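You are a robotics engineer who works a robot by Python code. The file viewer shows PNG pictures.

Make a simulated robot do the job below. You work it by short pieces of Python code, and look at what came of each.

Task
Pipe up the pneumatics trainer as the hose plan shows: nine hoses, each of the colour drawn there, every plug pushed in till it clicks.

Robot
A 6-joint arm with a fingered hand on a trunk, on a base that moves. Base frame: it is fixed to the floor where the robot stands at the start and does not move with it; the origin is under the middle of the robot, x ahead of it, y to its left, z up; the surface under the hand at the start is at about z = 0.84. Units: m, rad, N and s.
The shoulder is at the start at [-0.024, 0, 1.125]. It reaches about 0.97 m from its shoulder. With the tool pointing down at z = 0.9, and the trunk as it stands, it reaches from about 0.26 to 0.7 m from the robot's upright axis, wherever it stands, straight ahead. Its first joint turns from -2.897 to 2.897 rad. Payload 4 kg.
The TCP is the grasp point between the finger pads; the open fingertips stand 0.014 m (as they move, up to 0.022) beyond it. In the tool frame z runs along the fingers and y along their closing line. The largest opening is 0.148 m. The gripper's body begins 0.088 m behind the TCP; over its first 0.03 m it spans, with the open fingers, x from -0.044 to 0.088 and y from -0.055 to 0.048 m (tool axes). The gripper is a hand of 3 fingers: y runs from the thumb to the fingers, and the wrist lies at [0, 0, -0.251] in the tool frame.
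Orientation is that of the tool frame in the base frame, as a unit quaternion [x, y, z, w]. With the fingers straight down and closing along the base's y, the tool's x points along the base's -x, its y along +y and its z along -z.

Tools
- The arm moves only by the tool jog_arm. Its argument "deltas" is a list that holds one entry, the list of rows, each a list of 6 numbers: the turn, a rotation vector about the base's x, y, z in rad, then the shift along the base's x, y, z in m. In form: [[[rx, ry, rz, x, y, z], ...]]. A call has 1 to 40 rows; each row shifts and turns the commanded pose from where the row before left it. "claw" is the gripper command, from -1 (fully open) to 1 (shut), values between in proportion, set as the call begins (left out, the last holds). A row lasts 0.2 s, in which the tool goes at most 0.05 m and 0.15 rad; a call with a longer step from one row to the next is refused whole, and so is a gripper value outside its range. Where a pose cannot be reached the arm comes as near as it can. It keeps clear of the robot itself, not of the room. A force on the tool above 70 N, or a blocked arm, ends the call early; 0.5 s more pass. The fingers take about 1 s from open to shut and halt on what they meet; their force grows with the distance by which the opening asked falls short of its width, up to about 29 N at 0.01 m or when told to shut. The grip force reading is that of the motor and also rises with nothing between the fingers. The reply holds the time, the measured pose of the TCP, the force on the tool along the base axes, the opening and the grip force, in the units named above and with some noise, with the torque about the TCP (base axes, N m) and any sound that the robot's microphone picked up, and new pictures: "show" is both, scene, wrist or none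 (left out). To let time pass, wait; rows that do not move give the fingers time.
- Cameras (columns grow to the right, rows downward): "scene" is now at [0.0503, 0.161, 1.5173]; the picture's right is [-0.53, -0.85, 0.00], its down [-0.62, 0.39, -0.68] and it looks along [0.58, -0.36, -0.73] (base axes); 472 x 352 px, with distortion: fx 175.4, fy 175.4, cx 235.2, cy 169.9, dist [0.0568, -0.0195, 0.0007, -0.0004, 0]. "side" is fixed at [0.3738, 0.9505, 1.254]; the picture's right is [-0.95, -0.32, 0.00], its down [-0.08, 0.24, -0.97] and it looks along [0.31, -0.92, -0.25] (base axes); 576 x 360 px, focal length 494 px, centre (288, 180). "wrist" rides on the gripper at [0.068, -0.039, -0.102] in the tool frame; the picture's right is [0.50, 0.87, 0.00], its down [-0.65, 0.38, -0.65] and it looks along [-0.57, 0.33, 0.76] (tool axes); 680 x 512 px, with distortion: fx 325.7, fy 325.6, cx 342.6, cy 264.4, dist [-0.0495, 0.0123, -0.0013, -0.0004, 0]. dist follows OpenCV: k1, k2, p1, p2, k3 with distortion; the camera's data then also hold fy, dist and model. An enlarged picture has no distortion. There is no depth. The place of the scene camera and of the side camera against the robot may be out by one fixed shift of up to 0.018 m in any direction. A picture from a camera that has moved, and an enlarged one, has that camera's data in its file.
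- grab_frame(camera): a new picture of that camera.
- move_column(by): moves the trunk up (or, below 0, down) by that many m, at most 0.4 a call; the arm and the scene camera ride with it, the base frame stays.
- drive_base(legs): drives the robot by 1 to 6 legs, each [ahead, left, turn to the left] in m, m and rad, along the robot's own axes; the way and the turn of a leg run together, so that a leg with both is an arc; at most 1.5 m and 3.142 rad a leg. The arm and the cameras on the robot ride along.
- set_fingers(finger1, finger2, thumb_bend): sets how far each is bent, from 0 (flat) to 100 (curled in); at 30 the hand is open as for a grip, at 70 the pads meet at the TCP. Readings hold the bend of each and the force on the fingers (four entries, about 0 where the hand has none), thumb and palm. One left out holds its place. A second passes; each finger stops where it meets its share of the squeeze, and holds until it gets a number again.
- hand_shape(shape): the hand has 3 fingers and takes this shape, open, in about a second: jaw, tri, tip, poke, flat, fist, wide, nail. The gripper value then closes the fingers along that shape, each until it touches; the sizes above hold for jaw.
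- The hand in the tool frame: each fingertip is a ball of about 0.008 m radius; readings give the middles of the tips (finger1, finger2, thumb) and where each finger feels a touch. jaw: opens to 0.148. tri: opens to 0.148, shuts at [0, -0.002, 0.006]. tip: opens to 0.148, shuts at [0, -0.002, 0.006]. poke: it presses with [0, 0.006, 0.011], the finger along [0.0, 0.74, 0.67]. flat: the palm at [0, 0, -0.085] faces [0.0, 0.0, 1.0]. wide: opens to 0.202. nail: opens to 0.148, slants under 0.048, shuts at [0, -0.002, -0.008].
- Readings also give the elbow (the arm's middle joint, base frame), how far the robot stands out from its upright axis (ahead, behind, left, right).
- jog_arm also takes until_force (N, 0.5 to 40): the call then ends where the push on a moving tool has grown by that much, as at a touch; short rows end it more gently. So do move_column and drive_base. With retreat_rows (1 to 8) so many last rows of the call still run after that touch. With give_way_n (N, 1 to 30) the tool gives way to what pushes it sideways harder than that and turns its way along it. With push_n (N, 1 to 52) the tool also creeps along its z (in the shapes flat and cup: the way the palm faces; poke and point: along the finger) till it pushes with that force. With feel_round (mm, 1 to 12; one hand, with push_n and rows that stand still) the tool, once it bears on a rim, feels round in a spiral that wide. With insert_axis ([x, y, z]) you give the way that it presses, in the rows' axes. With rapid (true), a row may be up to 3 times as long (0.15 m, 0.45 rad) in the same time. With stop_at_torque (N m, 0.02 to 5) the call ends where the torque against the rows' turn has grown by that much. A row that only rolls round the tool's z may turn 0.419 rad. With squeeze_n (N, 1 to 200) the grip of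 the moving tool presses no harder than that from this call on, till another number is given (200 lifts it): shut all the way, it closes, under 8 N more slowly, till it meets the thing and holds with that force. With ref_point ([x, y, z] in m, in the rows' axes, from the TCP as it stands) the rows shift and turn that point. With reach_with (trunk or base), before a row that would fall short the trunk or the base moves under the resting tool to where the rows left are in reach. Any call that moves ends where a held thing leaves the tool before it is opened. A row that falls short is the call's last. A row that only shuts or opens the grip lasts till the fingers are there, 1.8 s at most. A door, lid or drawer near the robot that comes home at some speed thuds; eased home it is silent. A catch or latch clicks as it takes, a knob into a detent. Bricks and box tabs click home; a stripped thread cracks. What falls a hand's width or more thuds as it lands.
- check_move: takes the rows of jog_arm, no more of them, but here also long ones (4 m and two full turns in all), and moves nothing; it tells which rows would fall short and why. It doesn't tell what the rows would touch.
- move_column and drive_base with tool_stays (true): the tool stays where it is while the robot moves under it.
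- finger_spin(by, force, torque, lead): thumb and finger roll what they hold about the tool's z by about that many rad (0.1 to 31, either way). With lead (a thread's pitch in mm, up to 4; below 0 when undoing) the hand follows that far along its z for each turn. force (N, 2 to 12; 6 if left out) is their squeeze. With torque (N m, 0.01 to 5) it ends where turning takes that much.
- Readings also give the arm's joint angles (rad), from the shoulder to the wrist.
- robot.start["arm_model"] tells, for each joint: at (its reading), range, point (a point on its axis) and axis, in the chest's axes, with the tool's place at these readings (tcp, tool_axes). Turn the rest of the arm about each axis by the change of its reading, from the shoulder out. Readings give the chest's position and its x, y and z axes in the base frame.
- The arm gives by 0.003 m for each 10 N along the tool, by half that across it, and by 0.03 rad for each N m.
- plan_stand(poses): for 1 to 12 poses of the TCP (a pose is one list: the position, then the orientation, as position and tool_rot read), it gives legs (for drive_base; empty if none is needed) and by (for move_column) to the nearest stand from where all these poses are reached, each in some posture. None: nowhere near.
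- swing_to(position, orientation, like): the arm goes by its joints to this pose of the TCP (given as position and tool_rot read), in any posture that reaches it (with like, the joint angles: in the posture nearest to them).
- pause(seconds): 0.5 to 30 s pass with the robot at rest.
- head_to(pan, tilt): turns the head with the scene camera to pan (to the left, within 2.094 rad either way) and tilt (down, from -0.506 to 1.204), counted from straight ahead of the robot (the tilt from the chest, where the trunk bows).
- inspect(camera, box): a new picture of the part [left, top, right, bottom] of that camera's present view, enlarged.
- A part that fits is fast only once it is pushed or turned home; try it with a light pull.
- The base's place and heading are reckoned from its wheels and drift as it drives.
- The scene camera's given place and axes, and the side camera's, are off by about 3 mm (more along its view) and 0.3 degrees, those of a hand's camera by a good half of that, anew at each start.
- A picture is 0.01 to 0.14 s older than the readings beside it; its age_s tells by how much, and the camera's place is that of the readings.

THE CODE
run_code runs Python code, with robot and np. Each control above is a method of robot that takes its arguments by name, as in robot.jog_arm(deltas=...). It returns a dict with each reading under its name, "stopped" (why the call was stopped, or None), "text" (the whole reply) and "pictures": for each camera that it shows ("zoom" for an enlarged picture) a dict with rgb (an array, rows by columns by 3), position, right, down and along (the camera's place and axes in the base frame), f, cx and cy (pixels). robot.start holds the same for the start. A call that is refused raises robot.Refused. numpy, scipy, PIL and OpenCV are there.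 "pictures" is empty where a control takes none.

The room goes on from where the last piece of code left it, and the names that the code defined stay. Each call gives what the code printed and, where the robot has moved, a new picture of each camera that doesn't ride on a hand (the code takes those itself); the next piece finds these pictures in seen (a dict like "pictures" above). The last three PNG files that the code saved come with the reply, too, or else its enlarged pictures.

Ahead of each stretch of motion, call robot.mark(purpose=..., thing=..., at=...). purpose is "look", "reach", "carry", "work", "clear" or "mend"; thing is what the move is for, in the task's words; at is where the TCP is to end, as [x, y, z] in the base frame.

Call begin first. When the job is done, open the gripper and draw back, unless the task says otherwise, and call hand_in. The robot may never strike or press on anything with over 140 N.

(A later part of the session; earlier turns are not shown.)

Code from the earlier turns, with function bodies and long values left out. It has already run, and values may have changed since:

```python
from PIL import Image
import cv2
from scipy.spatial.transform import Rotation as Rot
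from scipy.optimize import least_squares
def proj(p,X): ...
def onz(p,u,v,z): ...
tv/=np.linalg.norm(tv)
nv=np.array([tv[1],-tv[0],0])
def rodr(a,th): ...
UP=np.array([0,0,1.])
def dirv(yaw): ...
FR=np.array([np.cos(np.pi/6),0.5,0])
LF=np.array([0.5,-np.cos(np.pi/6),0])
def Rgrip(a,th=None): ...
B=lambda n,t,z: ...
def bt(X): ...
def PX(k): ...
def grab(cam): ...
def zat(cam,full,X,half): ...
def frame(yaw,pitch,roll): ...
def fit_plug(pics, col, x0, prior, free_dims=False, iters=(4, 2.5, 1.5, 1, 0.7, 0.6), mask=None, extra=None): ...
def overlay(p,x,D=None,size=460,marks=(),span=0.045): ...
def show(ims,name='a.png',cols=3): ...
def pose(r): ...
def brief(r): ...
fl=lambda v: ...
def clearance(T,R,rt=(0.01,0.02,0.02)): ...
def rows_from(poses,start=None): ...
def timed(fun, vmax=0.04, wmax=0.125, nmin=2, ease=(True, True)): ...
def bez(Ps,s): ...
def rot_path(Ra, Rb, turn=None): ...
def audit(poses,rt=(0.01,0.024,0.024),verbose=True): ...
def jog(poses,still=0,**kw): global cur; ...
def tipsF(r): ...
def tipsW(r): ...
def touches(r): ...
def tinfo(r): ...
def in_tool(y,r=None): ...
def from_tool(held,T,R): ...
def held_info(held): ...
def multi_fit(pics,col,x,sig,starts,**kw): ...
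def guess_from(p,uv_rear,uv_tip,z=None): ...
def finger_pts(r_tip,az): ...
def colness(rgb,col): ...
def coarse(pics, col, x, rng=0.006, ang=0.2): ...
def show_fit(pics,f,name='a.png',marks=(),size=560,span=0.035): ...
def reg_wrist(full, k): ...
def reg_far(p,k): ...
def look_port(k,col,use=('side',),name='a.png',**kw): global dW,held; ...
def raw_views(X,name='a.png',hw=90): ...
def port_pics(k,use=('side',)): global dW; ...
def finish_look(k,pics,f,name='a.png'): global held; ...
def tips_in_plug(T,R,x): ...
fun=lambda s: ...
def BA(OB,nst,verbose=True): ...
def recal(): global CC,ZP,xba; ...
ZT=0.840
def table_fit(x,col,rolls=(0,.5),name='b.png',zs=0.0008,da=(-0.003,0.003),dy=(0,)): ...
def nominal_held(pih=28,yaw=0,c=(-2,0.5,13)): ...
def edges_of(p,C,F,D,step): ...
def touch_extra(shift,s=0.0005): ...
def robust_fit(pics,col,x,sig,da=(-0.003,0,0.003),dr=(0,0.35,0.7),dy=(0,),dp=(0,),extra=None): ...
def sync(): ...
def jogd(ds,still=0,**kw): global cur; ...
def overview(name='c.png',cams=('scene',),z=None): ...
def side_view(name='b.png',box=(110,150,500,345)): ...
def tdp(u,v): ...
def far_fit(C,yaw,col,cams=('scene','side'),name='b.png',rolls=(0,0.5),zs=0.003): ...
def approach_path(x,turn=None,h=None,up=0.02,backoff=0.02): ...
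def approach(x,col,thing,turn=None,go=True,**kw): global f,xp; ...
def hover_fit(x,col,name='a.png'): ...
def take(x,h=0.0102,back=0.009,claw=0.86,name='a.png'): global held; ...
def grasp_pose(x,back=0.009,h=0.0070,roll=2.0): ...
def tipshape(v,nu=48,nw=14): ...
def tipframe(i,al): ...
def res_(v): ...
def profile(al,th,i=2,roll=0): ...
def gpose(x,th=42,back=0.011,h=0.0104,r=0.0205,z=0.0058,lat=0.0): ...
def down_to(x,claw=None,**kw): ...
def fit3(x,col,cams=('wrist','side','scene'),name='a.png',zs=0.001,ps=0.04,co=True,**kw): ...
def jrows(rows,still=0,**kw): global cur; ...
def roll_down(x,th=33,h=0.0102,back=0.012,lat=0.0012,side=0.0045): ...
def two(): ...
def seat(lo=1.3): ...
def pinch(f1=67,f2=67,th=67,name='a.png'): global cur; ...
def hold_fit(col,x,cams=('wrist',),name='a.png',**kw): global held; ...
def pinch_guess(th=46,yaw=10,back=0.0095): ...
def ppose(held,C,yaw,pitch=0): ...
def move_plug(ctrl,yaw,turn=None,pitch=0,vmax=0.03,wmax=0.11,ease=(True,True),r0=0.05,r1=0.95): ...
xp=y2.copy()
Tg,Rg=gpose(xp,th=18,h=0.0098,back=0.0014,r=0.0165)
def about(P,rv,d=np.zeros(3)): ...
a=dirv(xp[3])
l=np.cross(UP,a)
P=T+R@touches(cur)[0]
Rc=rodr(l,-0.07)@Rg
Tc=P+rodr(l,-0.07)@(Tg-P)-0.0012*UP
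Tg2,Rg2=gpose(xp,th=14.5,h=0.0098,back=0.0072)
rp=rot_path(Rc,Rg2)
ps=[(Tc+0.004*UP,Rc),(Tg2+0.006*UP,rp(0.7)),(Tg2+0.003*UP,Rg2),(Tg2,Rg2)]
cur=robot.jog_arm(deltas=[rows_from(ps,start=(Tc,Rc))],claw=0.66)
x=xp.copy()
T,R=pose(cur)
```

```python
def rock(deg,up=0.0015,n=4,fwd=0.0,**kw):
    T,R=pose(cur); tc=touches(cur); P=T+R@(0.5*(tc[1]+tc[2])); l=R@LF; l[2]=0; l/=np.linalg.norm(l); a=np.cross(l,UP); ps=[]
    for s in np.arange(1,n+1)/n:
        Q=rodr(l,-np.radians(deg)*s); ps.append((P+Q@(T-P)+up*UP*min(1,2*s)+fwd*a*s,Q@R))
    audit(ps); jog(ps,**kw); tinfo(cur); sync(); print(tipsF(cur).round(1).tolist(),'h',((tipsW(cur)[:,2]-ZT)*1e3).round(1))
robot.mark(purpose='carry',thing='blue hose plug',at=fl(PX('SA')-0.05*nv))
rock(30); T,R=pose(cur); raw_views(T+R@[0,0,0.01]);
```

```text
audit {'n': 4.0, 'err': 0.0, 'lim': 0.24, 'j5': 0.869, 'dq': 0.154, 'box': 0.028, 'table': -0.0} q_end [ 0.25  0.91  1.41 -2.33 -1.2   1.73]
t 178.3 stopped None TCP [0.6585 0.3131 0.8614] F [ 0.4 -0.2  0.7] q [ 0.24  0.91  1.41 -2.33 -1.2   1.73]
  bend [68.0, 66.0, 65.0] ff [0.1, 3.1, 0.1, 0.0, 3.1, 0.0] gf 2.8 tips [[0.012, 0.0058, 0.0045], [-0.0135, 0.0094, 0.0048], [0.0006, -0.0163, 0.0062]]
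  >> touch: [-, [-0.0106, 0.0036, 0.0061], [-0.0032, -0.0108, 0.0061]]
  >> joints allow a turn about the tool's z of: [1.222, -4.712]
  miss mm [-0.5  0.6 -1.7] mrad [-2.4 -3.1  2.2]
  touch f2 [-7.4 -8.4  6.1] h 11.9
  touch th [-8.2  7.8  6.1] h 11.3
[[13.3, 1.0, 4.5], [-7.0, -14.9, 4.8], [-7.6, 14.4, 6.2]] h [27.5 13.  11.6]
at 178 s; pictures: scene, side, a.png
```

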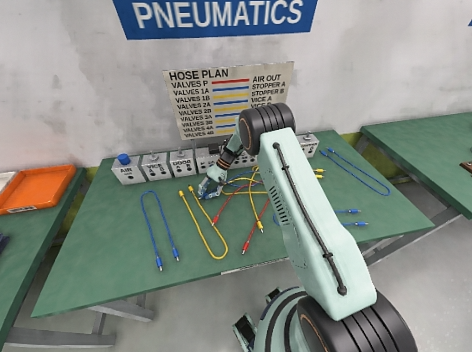

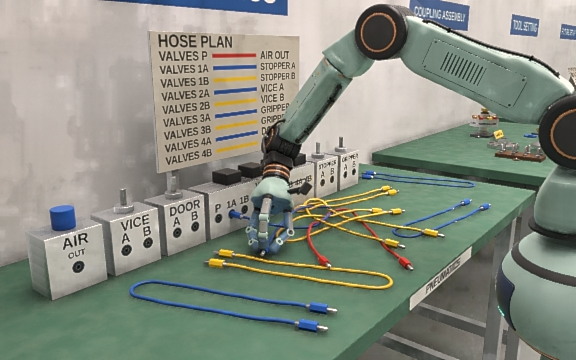

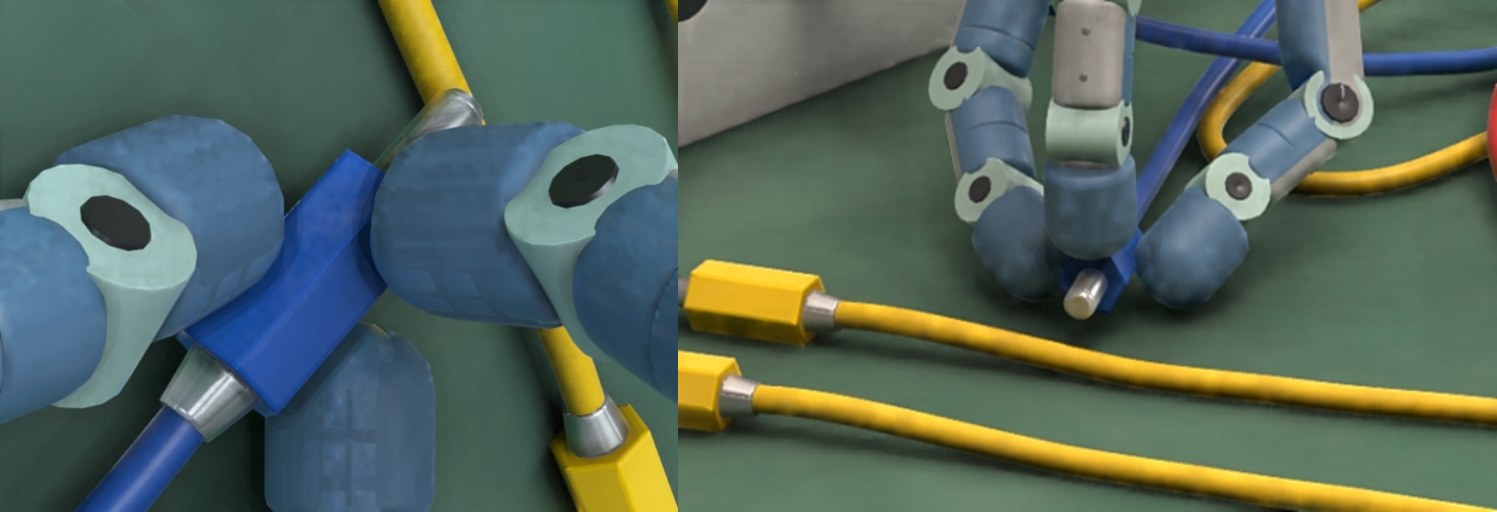

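```python
jrows([np.r_[0,0,0,0.003*UP],np.r_[0,0,0,0.004*UP]],still=3,claw=0.86,squeeze_n=15); print(tipsF(cur).round(1).tolist(),'h',((tipsW(cur)[:,2]-ZT)*1e3).round(1))
T,R=pose(cur); raw_views(T+R@[0,0,0.01]);
```

```text
t 179.3 stopped None TCP [0.658  0.3134 0.8698] F [-0.6  0.3  0. ] q [ 0.24  0.9   1.41 -2.34 -1.2   1.73]
  bend [69.0, 67.0, 65.0] ff [5.8, 7.8, 0.0, 0.0, 9.4, 0.0] gf 10.3 tips [[0.0088, 0.0056, 0.0042], [-0.0117, 0.0079, 0.0054], [-0.0002, -0.0156, 0.0052]]
  >> mean force: [-0.21, 0.08, 0.02]
  >> touch: [[0.0056, 0.0063, 0.0116], [-0.0098, 0.002, 0.007], [-0.0039, -0.011, 0.0054]]
  >> joints allow a turn about the tool's z of: [1.222, -4.712]
  touch f1 [ 8.  -2.7 11.6] h 27.1
  touch f2 [-7.5 -6.6  7. ] h 19.6
  touch th [-8.9  7.6  5.4] h 19.7
  moved [-0.4  1.6  7. ]
[[10.4, -0.4, 4.2], [-6.2, -12.7, 5.4], [-8.0, 13.4, 5.2]] h [32.7 20.2 19. ]
at 179 s; pictures: scene, side, a.png
```

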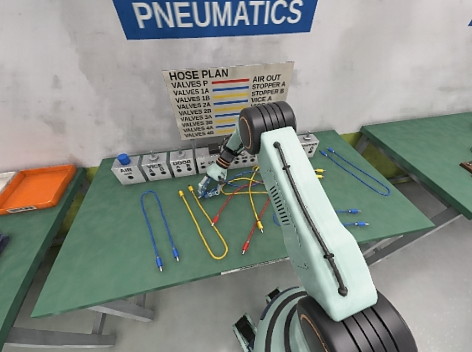

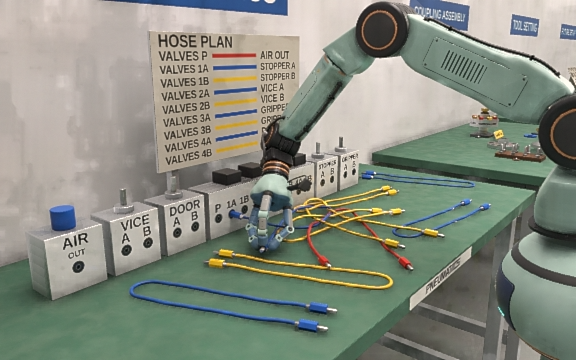

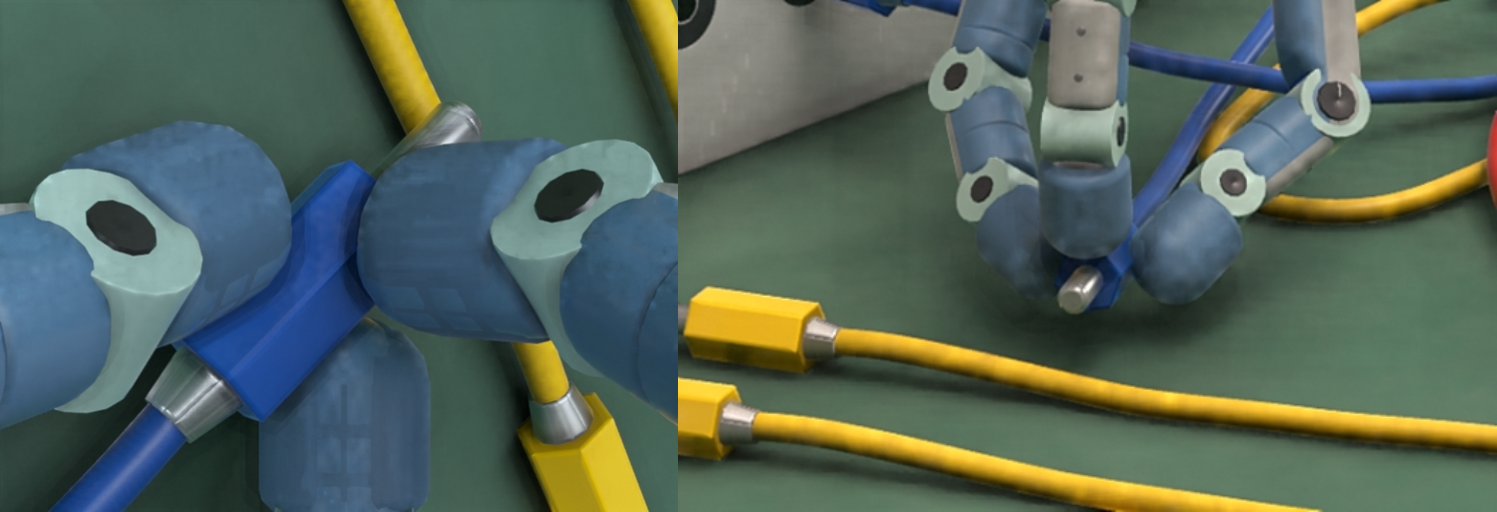

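```python
cur=robot.pause(seconds=0.6); brief(cur); tinfo(cur); sync()
T,R=pose(cur); tc=touches(cur); c,F=nominal_held(44,0); held=(0.5*(tc[1]+tc[2])+0.002*F[:,0],F@rodr(np.array([1.,0,0]),-0.5))
f=hold_fit('b',from_tool(held,T,R),('wrist','side'),dp=(-0.1,0,0.1),dy=(0,))
```

```text
t 179.9 stopped None TCP [0.658  0.3134 0.8697] F [ 0.  -0.6  0.4] q [ 0.24  0.9   1.41 -2.34 -1.2   1.73]
  bend [70.0, 67.0, 65.0] ff [6.1, 7.8, 0.0, 0.0, 9.7, 0.0] gf 10.5 tips [[0.0093, 0.0063, 0.0027], [-0.0117, 0.0079, 0.0054], [-0.0002, -0.0156, 0.0052]]
  >> mean force: [0.21, 0.59, -0.04]
  >> touch: [[0.0062, 0.0056, 0.0121], [-0.0096, 0.0021, 0.0076], [-0.003, -0.0111, 0.0046]]
  touch f1 [ 8.2 -1.7 12.1] h 26.8
  touch f2 [-7.3 -6.6  7.6] h 19.2
  touch th [-8.1  8.1  4.6] h 20.7
plug [0.6583 0.3131 0.8588] [119.7   6.4  12.6] [75, 49] 0.43
held c [-6.1  0.7  7.1] pitch-in-hand 52.0 yaw 1.1
   f1 touch in plug [14.2 -1.6  5.4] tip [10.9  1.4 14.2]
   f2 touch in plug [-0.8 -7.4  0.6] tip [ -1.4 -12.8   4.2]
   th touch in plug [-3.   7.4 -0.9] tip [-2.4 12.5 -2.4]
at 180 s; pictures: scene, side, a.png
```

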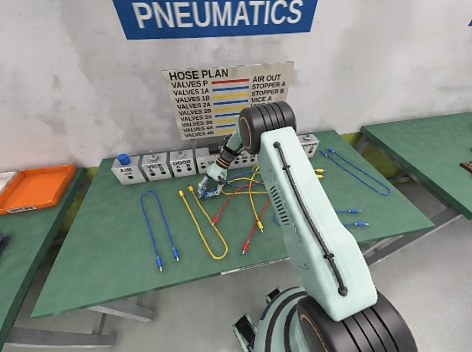

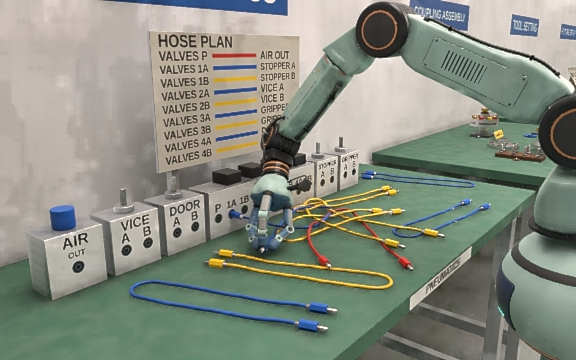

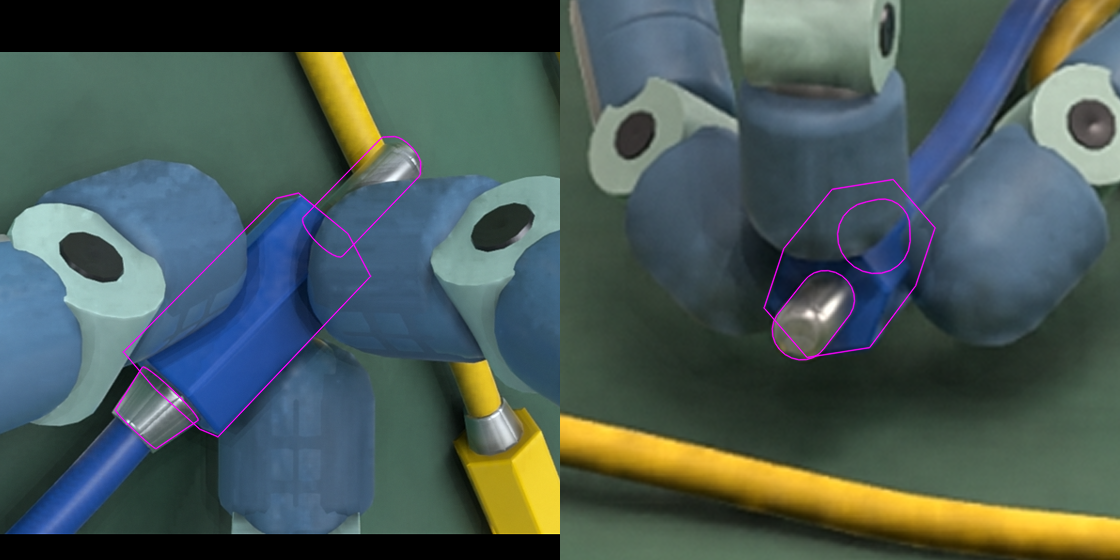

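```python
jrows([np.r_[0,0,0,-0.004*UP],np.r_[0,0,0,-0.003*UP]],claw=0.86,squeeze_n=3)
rock(16,up=0.0,n=3); T,R=pose(cur); print('tilt',np.degrees(np.arccos(-R[2,2])))
f=hold_fit('b',from_tool((held[0],rodr(LF,0)@held[1]),T,R)*[1,1,1,1,0.3,1],('wrist','side'),dp=(-0.1,0,0.1),dy=(0,))
```

```text
t 180.8 stopped None TCP [0.6583 0.313  0.8611] F [-0.7  0.1 -0.3] q [ 0.24  0.91  1.41 -2.33 -1.19  1.73]
  bend [69.0, 66.0, 65.0] ff [0.1, 2.9, 0.1, 0.0, 3.0, 0.0] gf 3.2 tips [[0.0109, 0.0048, 0.0031], [-0.0139, 0.0078, 0.0061], [-0.0002, -0.0156, 0.0052]]
  >> touch: [-, [-0.0106, 0.0025, 0.007], [-0.003, -0.0103, 0.0048]]
  >> joints allow a turn about the tool's z of: [1.222, -4.712]
  touch f2 [-7.9 -7.5  7. ] h 10.5
  touch th [-7.7  7.4  4.8] h 12.3
  moved [-2.1 -0.8 -5.6]
audit {'n': 3.0, 'err': 0.0, 'lim': 0.558, 'j5': 1.278, 'dq': 0.086, 'box': -0.005, 'table': -0.001} q_end [ 0.31  1.06  1.27 -2.2  -1.45  1.64]
t 181.9 stopped None TCP [0.6604 0.3094 0.8615] F [-0.3 -0.3 -0.3] q [ 0.31  1.06  1.26 -2.2  -1.45  1.64]
  bend [68.0, 66.0, 65.0] ff [0.1, 2.2, 0.0, 0.0, 2.1, 0.0] gf 2.6 tips [[0.0112, 0.0072, 0.0044], [-0.0135, 0.0069, 0.0061], [0.0006, -0.0163, 0.0048]]
  >> touch: [-, [-0.0096, 0.0026, 0.0059], [-0.0021, -0.0098, 0.0048]]
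  >> joints allow a turn about the tool's z of: [1.222, -4.538]
  miss mm [ 1.9 -0.4 -1.1] mrad [ 2.7 -8.4  4.2]
  touch f2 [-7.  -7.1  5.9] h 12.5
  touch th [-6.7  7.4  4.8] h 13.2
[[13.3, -0.6, 4.4], [-8.2, -12.7, 6.1], [-7.6, 14.4, 4.8]] h [31.5 12.  13. ]
tilt 60.38242085423382
plug [0.6583 0.3134 0.8531] [123.9  15.3  -3.1] [66, 36] 0.49
held c [-5.5  1.   8.6] pitch-in-hand 45.0 yaw 5.0
   f2 touch in plug [-3.6 -7.7  0.7] tip [ -4.8 -13.3  -0.5]
   th touch in plug [-2.9  6.7  2. ] tip [-3.  13.7  1.5]
at 182 s; pictures: scene, side, a.png
```

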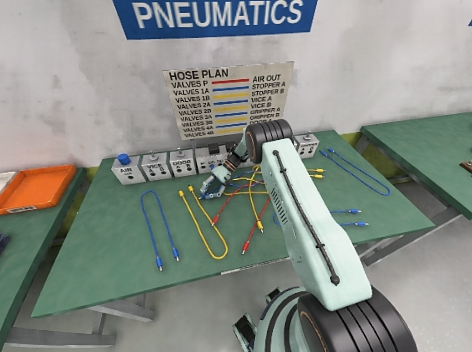

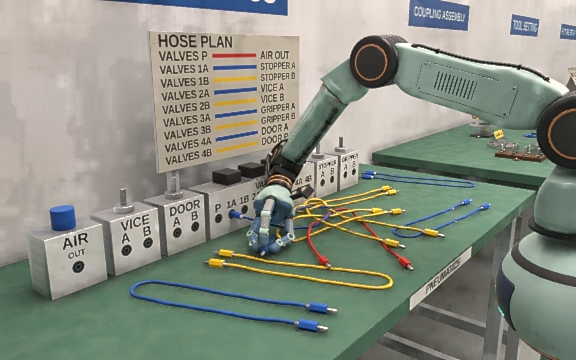

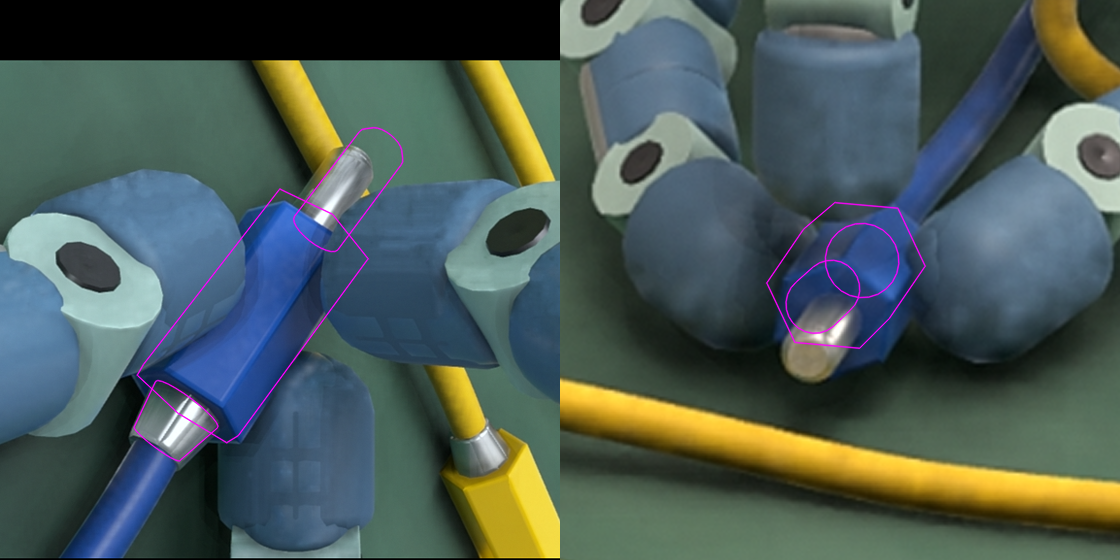

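```python
l=np.cross(UP,dirv(np.radians(119)))
jrows([np.r_[0,0,0,0,0,0],np.r_[0,0,0,0.003*UP],np.r_[0,0,0,0.006*UP+0.003*l]],still=2,claw=0.86,squeeze_n=200)
def hold_guess(pih,yaw=0,back=0.002,roll=0.0,dn=0.0):
    tc=touches(cur); c,F=nominal_held(pih,yaw); F=F@rodr(np.array([1.,0,0]),-0.5); return (0.5*(tc[1]+tc[2])+back*F[:,0]-dn*F[:,2],F@rodr(np.array([1.,0,0]),roll))
held=hold_guess(33); f=hold_fit('b',from_tool(held,*pose(cur)),('wrist','side'),dp=(-0.1,0,0.1),dy=(0,))
```

```text
t 183.5 stopped None TCP [0.6567 0.3081 0.8703] F [ 0.3 -0.4 -1.2] q [ 0.31  1.04  1.29 -2.2  -1.46  1.64]
  bend [73.0, 69.0, 65.0] ff [3.1, 9.3, 0.0, 0.0, 9.7, 0.0] gf 12.0 tips [[0.0039, 0.0029, 0.0009], [-0.0087, 0.0073, 0.0046], [0.0002, -0.0145, 0.0047]]
  >> mean force: [-0.08, 0.06, -0.18]
  >> touch: [[0.0025, -0.0014, 0.0077], [-0.0074, 0.0029, 0.0054], [-0.0017, -0.0094, 0.0049]]
  >> joints allow a turn about the tool's z of: [1.222, -4.538]
  touch f1 [1.5 2.5 7.7] h 27.8
  touch f2 [-5.  -6.2  5.4] h 23.3
  touch th [-6.2  7.3  4.9] h 22.5
  moved [-4.8 -2.5  8.2]
plug [0.6533 0.3129 0.8632] [120.8 -10.6  11.3] [49, 61] 0.42
held c [-3.   0.1  9.2] pitch-in-hand 18.8 yaw 2.1
   f1 touch in plug [0.1 3.2 4.2] tip [-5.4  1.4 10. ]
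   f2 touch in plug [-4.5 -6.2  0.6] tip [ -5.  -10.3   2.6]
   th touch in plug [-4.8  6.9 -3. ] tip [-5.1 12.  -4.8]
at 183 s; pictures: scene, side, a.png
```

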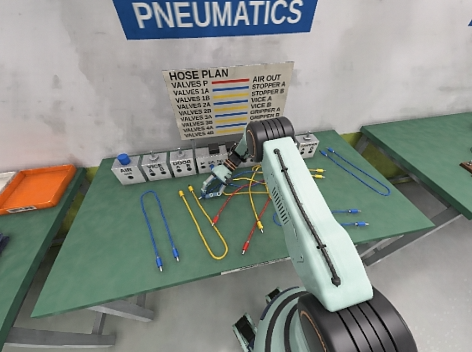

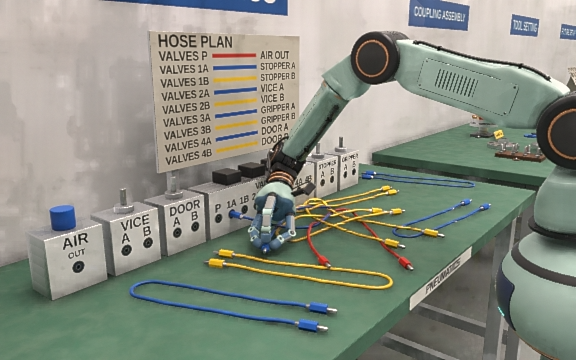

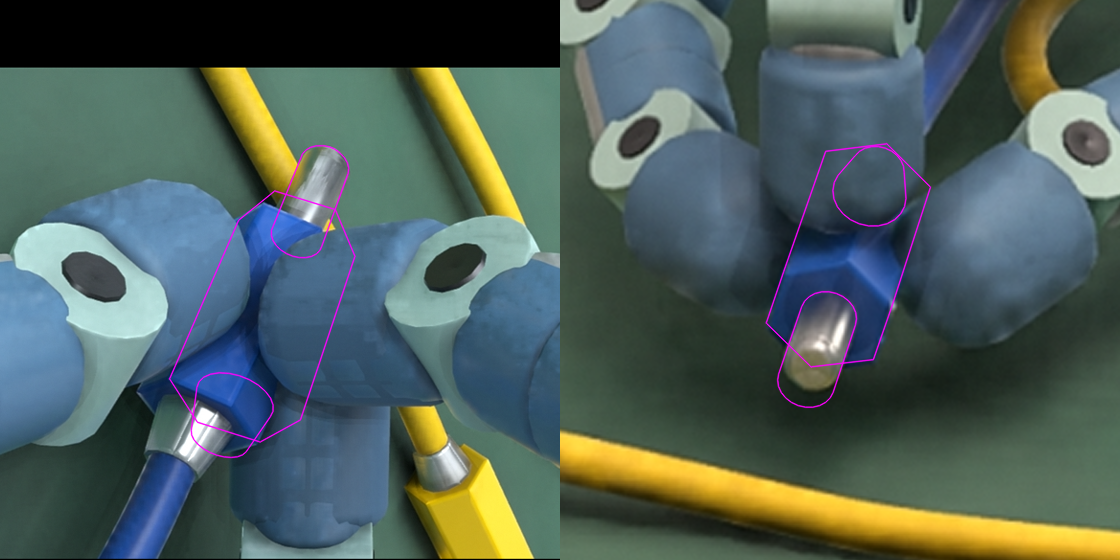

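```python
def finger_caps(r=None):
    r=r or cur; T,R=pose(r); out=[]
    for i,t in enumerate(r['fingertips']):
        t=np.array(t); al=np.radians(46+(0.006-t[2])*1900); M=tipframe(i,al); c=t-0.0028*M[:,0]-0.0017*M[:,2]; k2=c-0.019*M[:,0]
        az=np.radians([30,150,270][i]); k1=np.array([np.cos(az),np.sin(az),0])*0.056+[0,0,-0.038]
        out+=[(T+R@c,T+R@k2,0.0112),(T+R@k2,T+R@k1,0.011)]
    return out
def make_mask(r=None):
    caps=finger_caps(r); S=np.concatenate([[A+(Bq-A)*w for w in np.linspace(0,1,7)] for A,Bq,_ in caps]); RR=np.repeat([c[2] for c in caps],7)
    def mask(p,X):
        o=p['position']; d=X-o; L=np.linalg.norm(d,axis=1); d=d/L[:,None]; s=np.minimum((S-o)@d.T,L-0.003)   # spheres x points
        return (np.linalg.norm(o+s[...,None]*d-S[:,None],axis=2)>RR[:,None]).all(0)
    return mask
def robust_fit(pics,col,x,sig,da=(-0.003,0,0.003),dr=(0,0.35,0.7),dy=(0,),dp=(0,),extra=None,pivot=0.0):
    best=None; a=frame(*x[3:])[:,0]; sig=np.array(sig); mk=make_mask()
    for d in [np.r_[d*a,yy,pp,r_] for d in da for r_ in dr for yy in dy for pp in dp]:
        f=fit_plug(pics,col,x+d,sig,extra=extra,mask=mk); sc=sum(f['n'])*max(0.02,0.62-f['rms'])
        if best is None or sc>best[0]: best=(sc,f)
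    return fit_plug(pics,col,best[1]['x'],sig*1.5,iters=(1.5,1,0.7,0.5),extra=extra,mask=mk)
held=hold_guess(29); f=hold_fit('b',from_tool(held,*pose(cur)),('wrist','side'),dp=(-0.1,0,0.1),dy=(0,),extra=touch_extra(np.zeros(3),0.0006))
```

```text
plug [0.6545 0.3112 0.8629] [119.5 -13.5  11.3] [54, 64] 0.49
held c [-4.3 -0.1  7.5] pitch-in-hand 15.8 yaw 0.8
   f1 touch in plug [1.8 3.5 4.9] tip [-3.9  1.6 10.4]
   f2 touch in plug [-2.3 -6.   1.1] tip [ -2.8 -10.1   3.2]
   th touch in plug [-2.9  7.  -2.5] tip [-3.3 12.2 -4.4]
at 183 s; pictures: a.png
```

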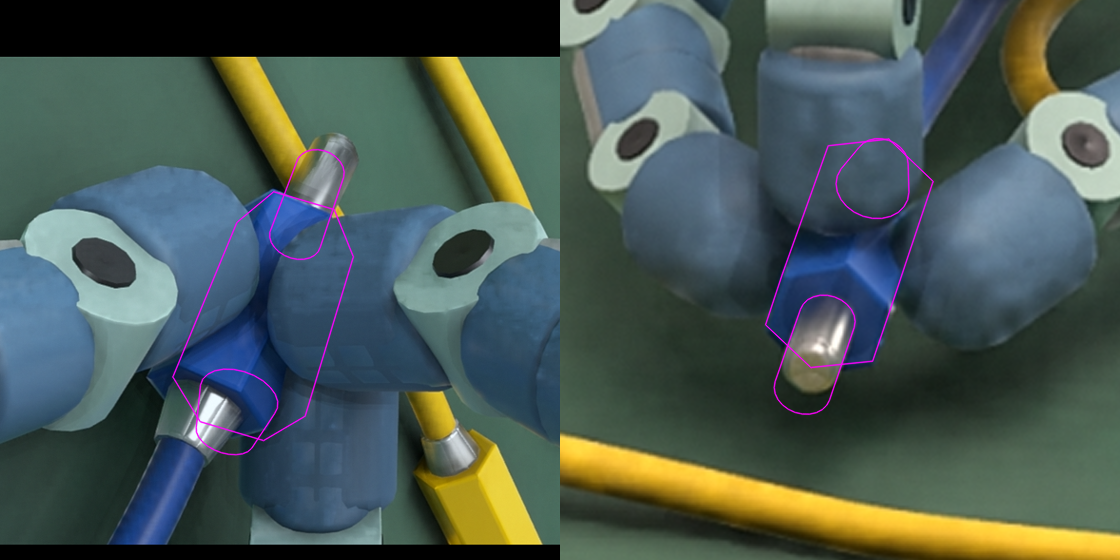

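```python
LAST={}
def show_fit(pics,f,name='a.png',marks=(),size=560,span=0.035):
    y=f['x']; print('plug',bt(y[:3]),np.degrees(y[3:]).round(1),f['n'],round(f['rms'],2)); LAST.update(pics=pics,x=y.copy(),size=size,span=span,marks=marks)
    show([overlay(p,y,size=size,span=span,marks=marks) for p in pics],name)
def from_overlay(u,v):
    size,span,x=LAST['size'],LAST['span'],LAST['x']; i=int(u//size); p=LAST['pics'][i]; F=frame(*x[3:6])
    ppm=p['f']/((x[:3]-p['position'])@p['along']); c=proj(p,x[:3]+0.006*F[:,0])[0]; s=size/(2*span*ppm)
    return p,(np.array([u-i*size,v])-size/2)/s+c,ppm*1e-3
def by_points(pts,extra=None,roll=None):
    # pts: (mm along the plug, u, v) in the last overlay
    x0=LAST['x'].copy(); obs=[(d*1e-3,)+from_overlay(u,v) for d,u,v in pts]
    def res(v):
        F=frame(v[3],v[4],0); o=[(proj(p,v[:3]+d*F[:,0])[0]-uv)/ppm/0.4 for d,p,uv,ppm in obs]+[(v[:3]-x0[:3])/0.005,(v[3:]-x0[3:5])/0.4]
        if extra is not None: o.append(extra(v[:3],F))
        return np.concatenate(o)
    r=least_squares(res,x0[:5],x_scale=[1e-3]*3+[.03]*2); print('point res',np.round(r.fun[:2*len(obs)]*0.4,1)); return np.r_[r.x,x0[5] if roll is None else roll]
y=f['x']; a_=frame(*y[3:])[:,0]; pics=[zat('wrist',grab('wrist'),np.array([y[:3]-0.025*a_,y[:3]+0.035*a_]),70),zat('side',grab('side'),y[:3],40)]
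LAST.update(pics=pics,x=y.copy(),size=560,span=0.035,marks=())
y=by_points([(30,334,150),(-20,181,447),(30,810,372)],extra=touch_extra(np.zeros(3),0.0008),roll=0.1)
f=fit_plug(pics,'b',y,np.array([.001,.001,.001,.03,.03,.3]),iters=(1.0,0.7,0.5),mask=make_mask(),extra=touch_extra(np.zeros(3),0.0008)); show_fit(pics,f); print(np.degrees(y[3:]).round(1)); held=in_tool(f['x']); held_info(held)
```

```text
point res [-0.   0.5  0.4 -0.4  0.3 -0.3]
plug [0.6546 0.3101 0.8608] [120.6  -2.9   3.3] [70, 48] 0.46
[121.2  -3.1   5.7]
held c [-6.6  0.4  7.6] pitch-in-hand 26.5 yaw 1.9
   f1 touch in plug [3.7 2.3 7. ] tip [-1.  -0.2 13.2]
   f2 touch in plug [-1.5 -6.4  2.8] tip [ -1.9 -10.8   4.4]
   th touch in plug [-2.   7.   1.2] tip [-2.5 12.4  0.2]
at 183 s; pictures: a.png
```

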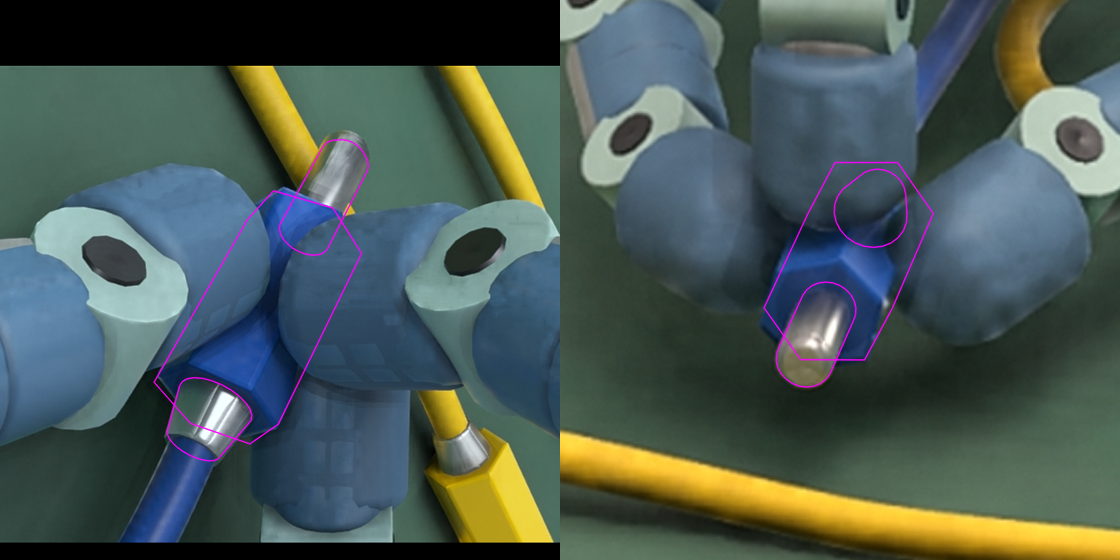

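```python
X=B(0.74,0.10,ZT+0.015); Sc=grab('scene'); Dc=grab('side'); Wc=grab('wrist')
PP=[zat('scene',Sc,X,50),zat('side',Dc,X,60)]
Image.fromarray(np.concatenate([cv2.resize(p['rgb'],(int(p['rgb'].shape[1]*700/p['rgb'].shape[0]),700),interpolation=cv2.INTER_CUBIC) for p in PP],1)).save('a.png')
```

```text
at 183 s; pictures: none, as the robot has not moved
```

```python
for p,n in zip(PP,('a.png','b.png')):
    print(p['rgb'].shape); Image.fromarray(cv2.resize(p['rgb'],None,fx=2,fy=2,interpolation=cv2.INTER_CUBIC)).save(n)
```

```text
(351, 472, 3)
(360, 576, 3)
at 183 s; pictures: a.png, b.png
```

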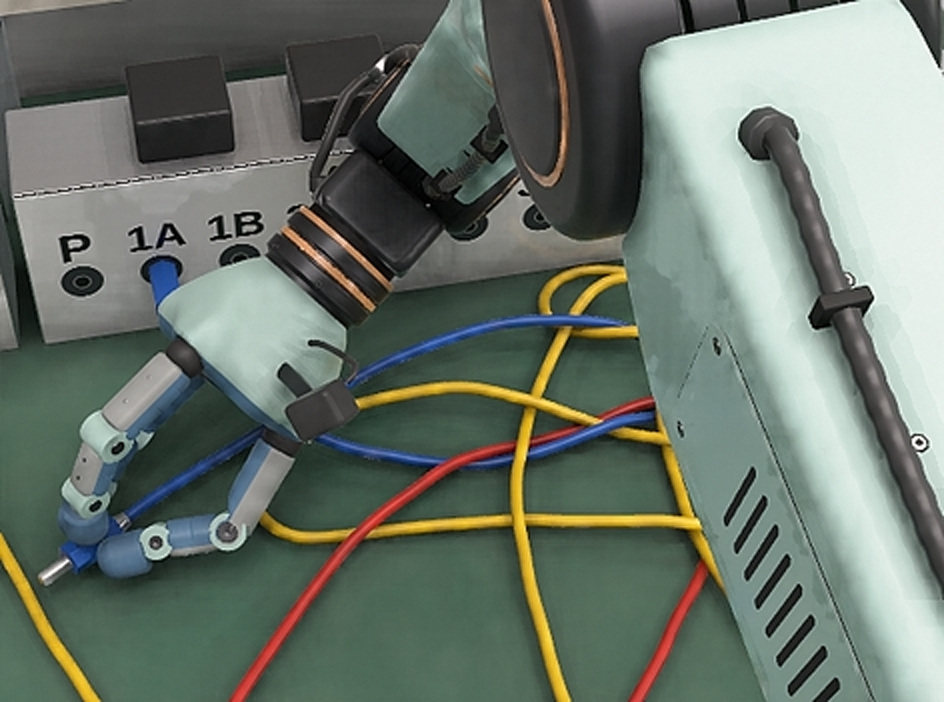

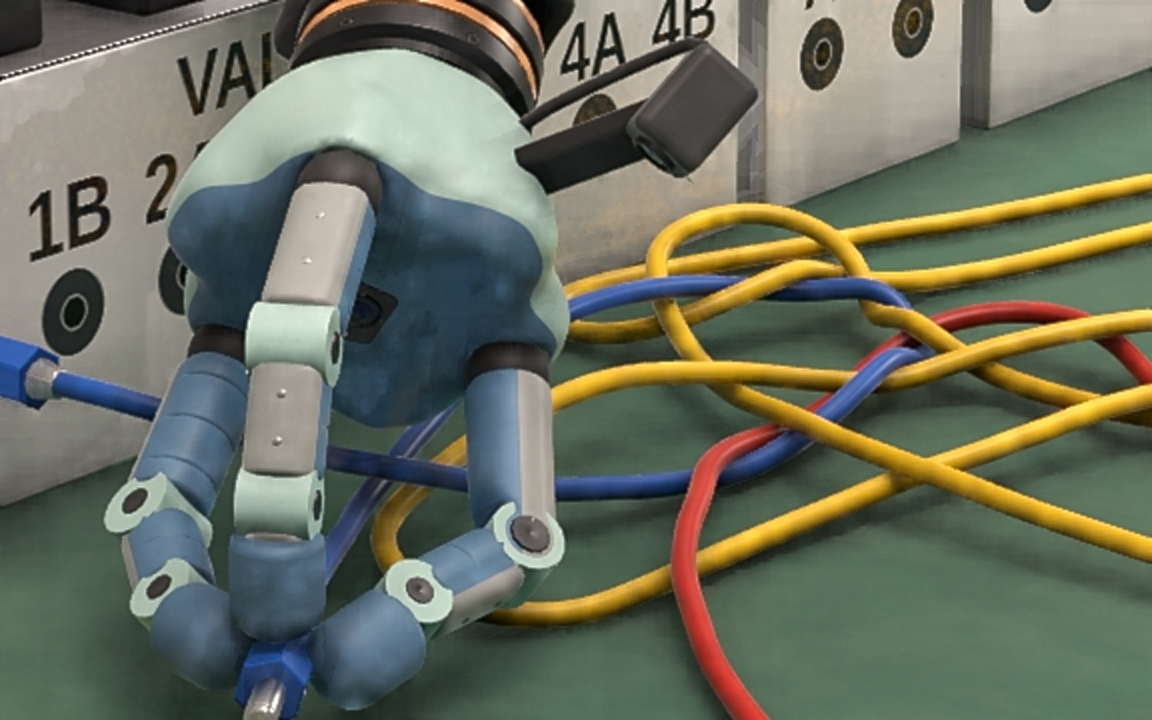

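```python
def curve3(pa,A,pb,Bp,sa=1,sb=1,zr=(0.0,0.07)):
    Bp=np.array(Bp,float)/sb; from scipy.interpolate import splprep,splev
    tck,_=splprep(Bp.T,s=0,k=min(3,len(Bp)-1)); Bd=np.array(splev(np.linspace(0,1,300),tck)).T; out=[]
    for u,v in A:
        zs=np.arange(zr[0],zr[1],0.0005); X=np.array([onz(pa,u/sa,v/sa,ZT+z) for z in zs]); d=np.linalg.norm(proj(pb,X)[:,None]-Bd[None],axis=2).min(1); j=d.argmin()
        out.append(X[j]); print((bt(X[j])-[0,0,ZT]).round(3),round(d[j],1))
    return np.array(out)
print('far leg'); FLg=curve3(PP[0],[(200,467),(260,433),(350,385),(400,355),(450,335),(500,323),(540,320),(600,323)],PP[1],[(327,560),(380,475),(445,405),(570,305),(620,287),(680,282),(760,285),(860,288)],2,2)
print('near leg'); NLg=curve3(PP[0],[(330,440),(380,456),(430,463),(500,462),(560,443),(620,420)],PP[1],[(60,382),(155,405),(330,457),(460,478),(600,488),(690,483),(800,437),(890,362)],2,2)
print('Y3 far'); curve3(PP[0],[(365,402),(410,392),(460,388),(520,400),(590,420)],PP[1],[(385,520),(410,485),(470,440),(560,398),(640,376),(720,372),(840,380)],2,2);
```

```text
far leg
[0.689 0.256 0.022] 0.2
[0.718 0.223 0.005] 0.1
[0.716 0.175 0.033] 0.1
[0.749 0.142 0.013] 0.2
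[0.751 0.115 0.021] 0.3
[0.749 0.088 0.027] 0.4
[0.747 0.067 0.027] 0.4
[0.745 0.033 0.019] 0.4
near leg
[0.696 0.19  0.018] 0.2
[0.685 0.166 0.012] 0.6
[0.68  0.141 0.006] 0.6
[0.673 0.106 0.007] 0.4
[0.68  0.073 0.006] 0.4
[0.686 0.039 0.009] 0.3
Y3 far
[0.714 0.168 0.021] 0.4
[0.717 0.144 0.02 ] 0.1
[0.715 0.118 0.02 ] 0.3
[0.702 0.089 0.017] 0.4
[0.689 0.054 0.009] 0.4
at 183 s; pictures: none, as the robot has not moved
```

```python
def hose_pose(X,yaw,th=35,roll=0,r=0.0135):
    a=dirv(np.radians(yaw)); R=rodr(a,np.radians(roll))@Rgrip(a,np.radians(th)); return X-R@(-0.5*(r+0.003)*FR+[0,0,0.005]),R
HX=B(0.7505,0.128,ZT+0.0175)
for roll in (0,-18,18):
    Tg,Rg=hose_pose(HX,96,35,roll); print(roll,np.round(clearance(Tg,Rg,(0.018,0.018,0.018)),3),bt(-Rg[:,2]).round(2))
Tg,Rg=hose_pose(HX,96,35,-18); Th=Tg+0.04*UP-0.008*nv
Ta,Ra=pose(cur); T1=Ta-0.0095*UP; rp=rot_path(Ra,Rg)
ps=timed(lambda s:(bez([T1,T1+0.07*UP-0.02*nv,Th+0.06*UP-0.03*nv+0.05*tv,Th],s),rp(min(1,s/0.6))),vmax=0.035); au=audit(ps)
```

```text
0 [-0.007  0.006] [ 0.06 -0.57  0.82]
-18 [0.003 0.001] [-0.19 -0.6   0.78]
18 [-0.031  0.001] [ 0.31 -0.54  0.78]
audit {'n': 11.0, 'err': 0.0, 'lim': 0.625, 'j5': 0.8, 'dq': 0.151, 'box': 0.01, 'table': 0.007} q_end [ 0.56  0.72  1.64 -2.1  -0.9   1.45]
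at 183 s; pictures: none, as the robot has not moved
```

```python
HX=B(0.7505,0.122,ZT+0.019); Tg,Rg=hose_pose(HX,95,35,-22); Th=Tg+0.035*UP-0.012*nv; print(np.round(clearance(Tg,Rg,(0.018,0.018,0.018)),3))
robot.mark(purpose='mend',thing='blue hose',at=fl(Tg))
jrows([np.r_[0,0,0,-0.005*UP],np.r_[0,0,0,-0.004*UP]])
Ta,Ra=pose(cur); rp=rot_path(Ra,Rg)
ps=[(Ta,Ra)]+timed(lambda s:(bez([Ta,Ta+0.07*UP-0.02*nv,Th+0.06*UP-0.03*nv+0.05*tv,Th],s),rp(min(1,s/0.6))),vmax=0.035); au=audit(ps)
if au['box']>0.003: jog(ps,claw=0.68); sync()
PP=[zat('wrist',grab('wrist'),HX,150),zat('side',grab('side'),HX,45),zat('scene',grab('scene'),HX,40)]
def marked(p,Xs):
    im=p['rgb'].copy()
    for X in Xs: u=proj(p,X)[0]; cv2.drawMarker(im,(int(u[0]),int(u[1])),(255,0,255),cv2.MARKER_CROSS,14,1)
    return im
show([cv2.resize(marked(p,[HX]+list(FLg[3:])),(int(p['rgb'].shape[1]*480/p['rgb'].shape[0]),480))[:,:640] if p['rgb'].shape[1]*480/p['rgb'].shape[0]>=640 else np.pad(cv2.resize(marked(p,[HX]+list(FLg[3:])),(636,480)),((0,0),(0,4),(0,0))) for p in PP],'a.png')
```

```text
[0.006 0.001]
t 184.3 stopped None TCP [0.6577 0.3074 0.8621] F [-0.1 -0.  -1. ] q [ 0.31  1.06  1.28 -2.2  -1.45  1.63]
  bend [73.0, 68.0, 65.0] ff [2.6, 11.4, 0.1, 0.0, 11.4, 0.1] gf 12.1 tips [[0.0039, 0.002, 0.0011], [-0.0087, 0.0073, 0.0046], [0.0002, -0.0145, 0.0047]]
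  >> touch: [[0.0008, -0.0005, 0.0078], [-0.0086, 0.003, 0.0059], [-0.0021, -0.01, 0.0049]]
  >> joints allow a turn about the tool's z of: [1.222, -4.538]
  touch f1 [0.4 0.8 7.8] h 18.7
  touch f2 [-5.9 -6.9  5.9] h 14.0
  touch th [-6.8  7.6  4.9] h 13.8
  moved [ 0.3 -0.  -7.6]
audit {'n': 12.0, 'err': 0.0, 'lim': 0.556, 'j5': 0.756, 'dq': 0.159, 'box': -0.003, 'table': -0.001} q_end [ 0.58  0.71  1.71 -1.99 -0.86  1.29]
at 184 s; pictures: scene, side, a.png
```

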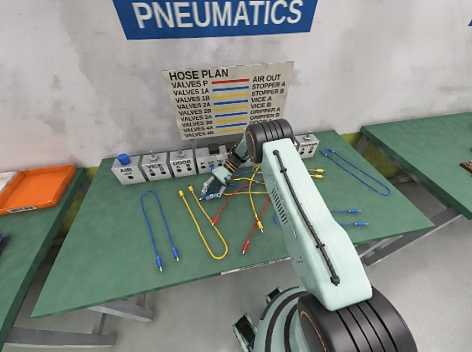

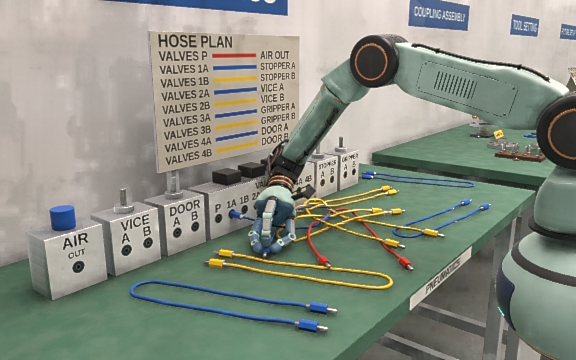

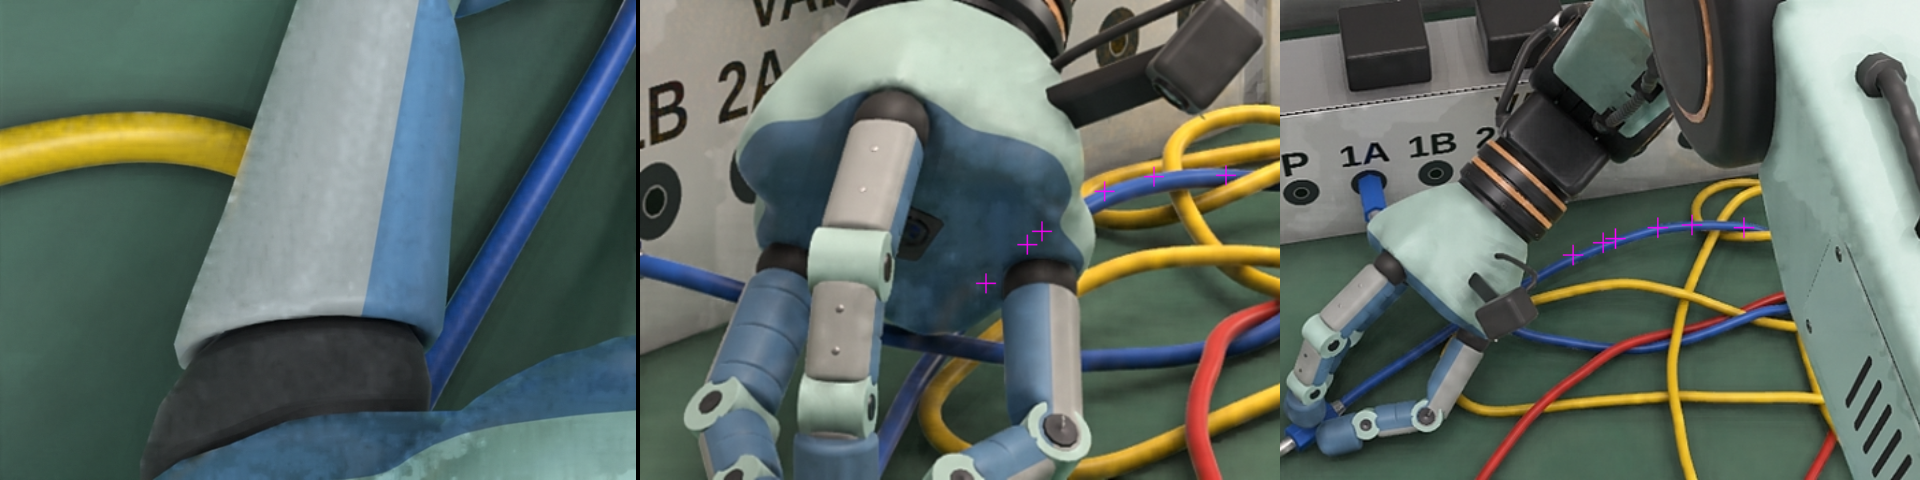

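```python
print([round(clearance(T_,R_,(0.02,0.02,0.02))[0],3) for T_,R_ in ps])
def views(X,Xs=(),name='a.png',cams=('wrist','side','scene'),half=(130,45,40)):
    global PP
    PP=[zat(c,grab(c),X,h) for c,h in zip(cams,half)]; ims=[]
    for p in PP:
        im=marked(p,Xs); im=cv2.resize(im,(640,int(round(im.shape[0]*640/im.shape[1]))),interpolation=cv2.INTER_CUBIC); ims.append(np.pad(im,((0,max(0,484-im.shape[0])),(0,0),(0,0)))[:484])
    show(ims,name)
jog(ps,claw=0.68); sync(); views(HX,[HX]+list(FLg[3:]))
```

```text
[np.float64(-0.003), np.float64(0.013), np.float64(0.047), np.float64(0.08), np.float64(0.078), np.float64(0.075), np.float64(0.07), np.float64(0.064), np.float64(0.049), np.float64(0.032), np.float64(0.022), np.float64(0.018)]
t 187.8 stopped None TCP [0.7347 0.125  0.9017] F [ 0.5 -0.1 -0.1] q [ 0.58  0.71  1.71 -1.99 -0.86  1.29]
  bend [64.0, 64.0, 64.0] ff [0.0, 0.0, 0.0, 0.0, 0.0, 0.1] gf 0.1 tips [[0.0173, 0.01, 0.0058], [-0.0168, 0.0097, 0.0045], [-0.0001, -0.0185, 0.0056]]
  >> joints allow a turn about the tool's z of: [1.571, -4.189]
  miss mm [-0.2 -0.6 -0.5] mrad [-5.3 -3.3  1.6]
at 188 s; pictures: scene, side, a.png
```

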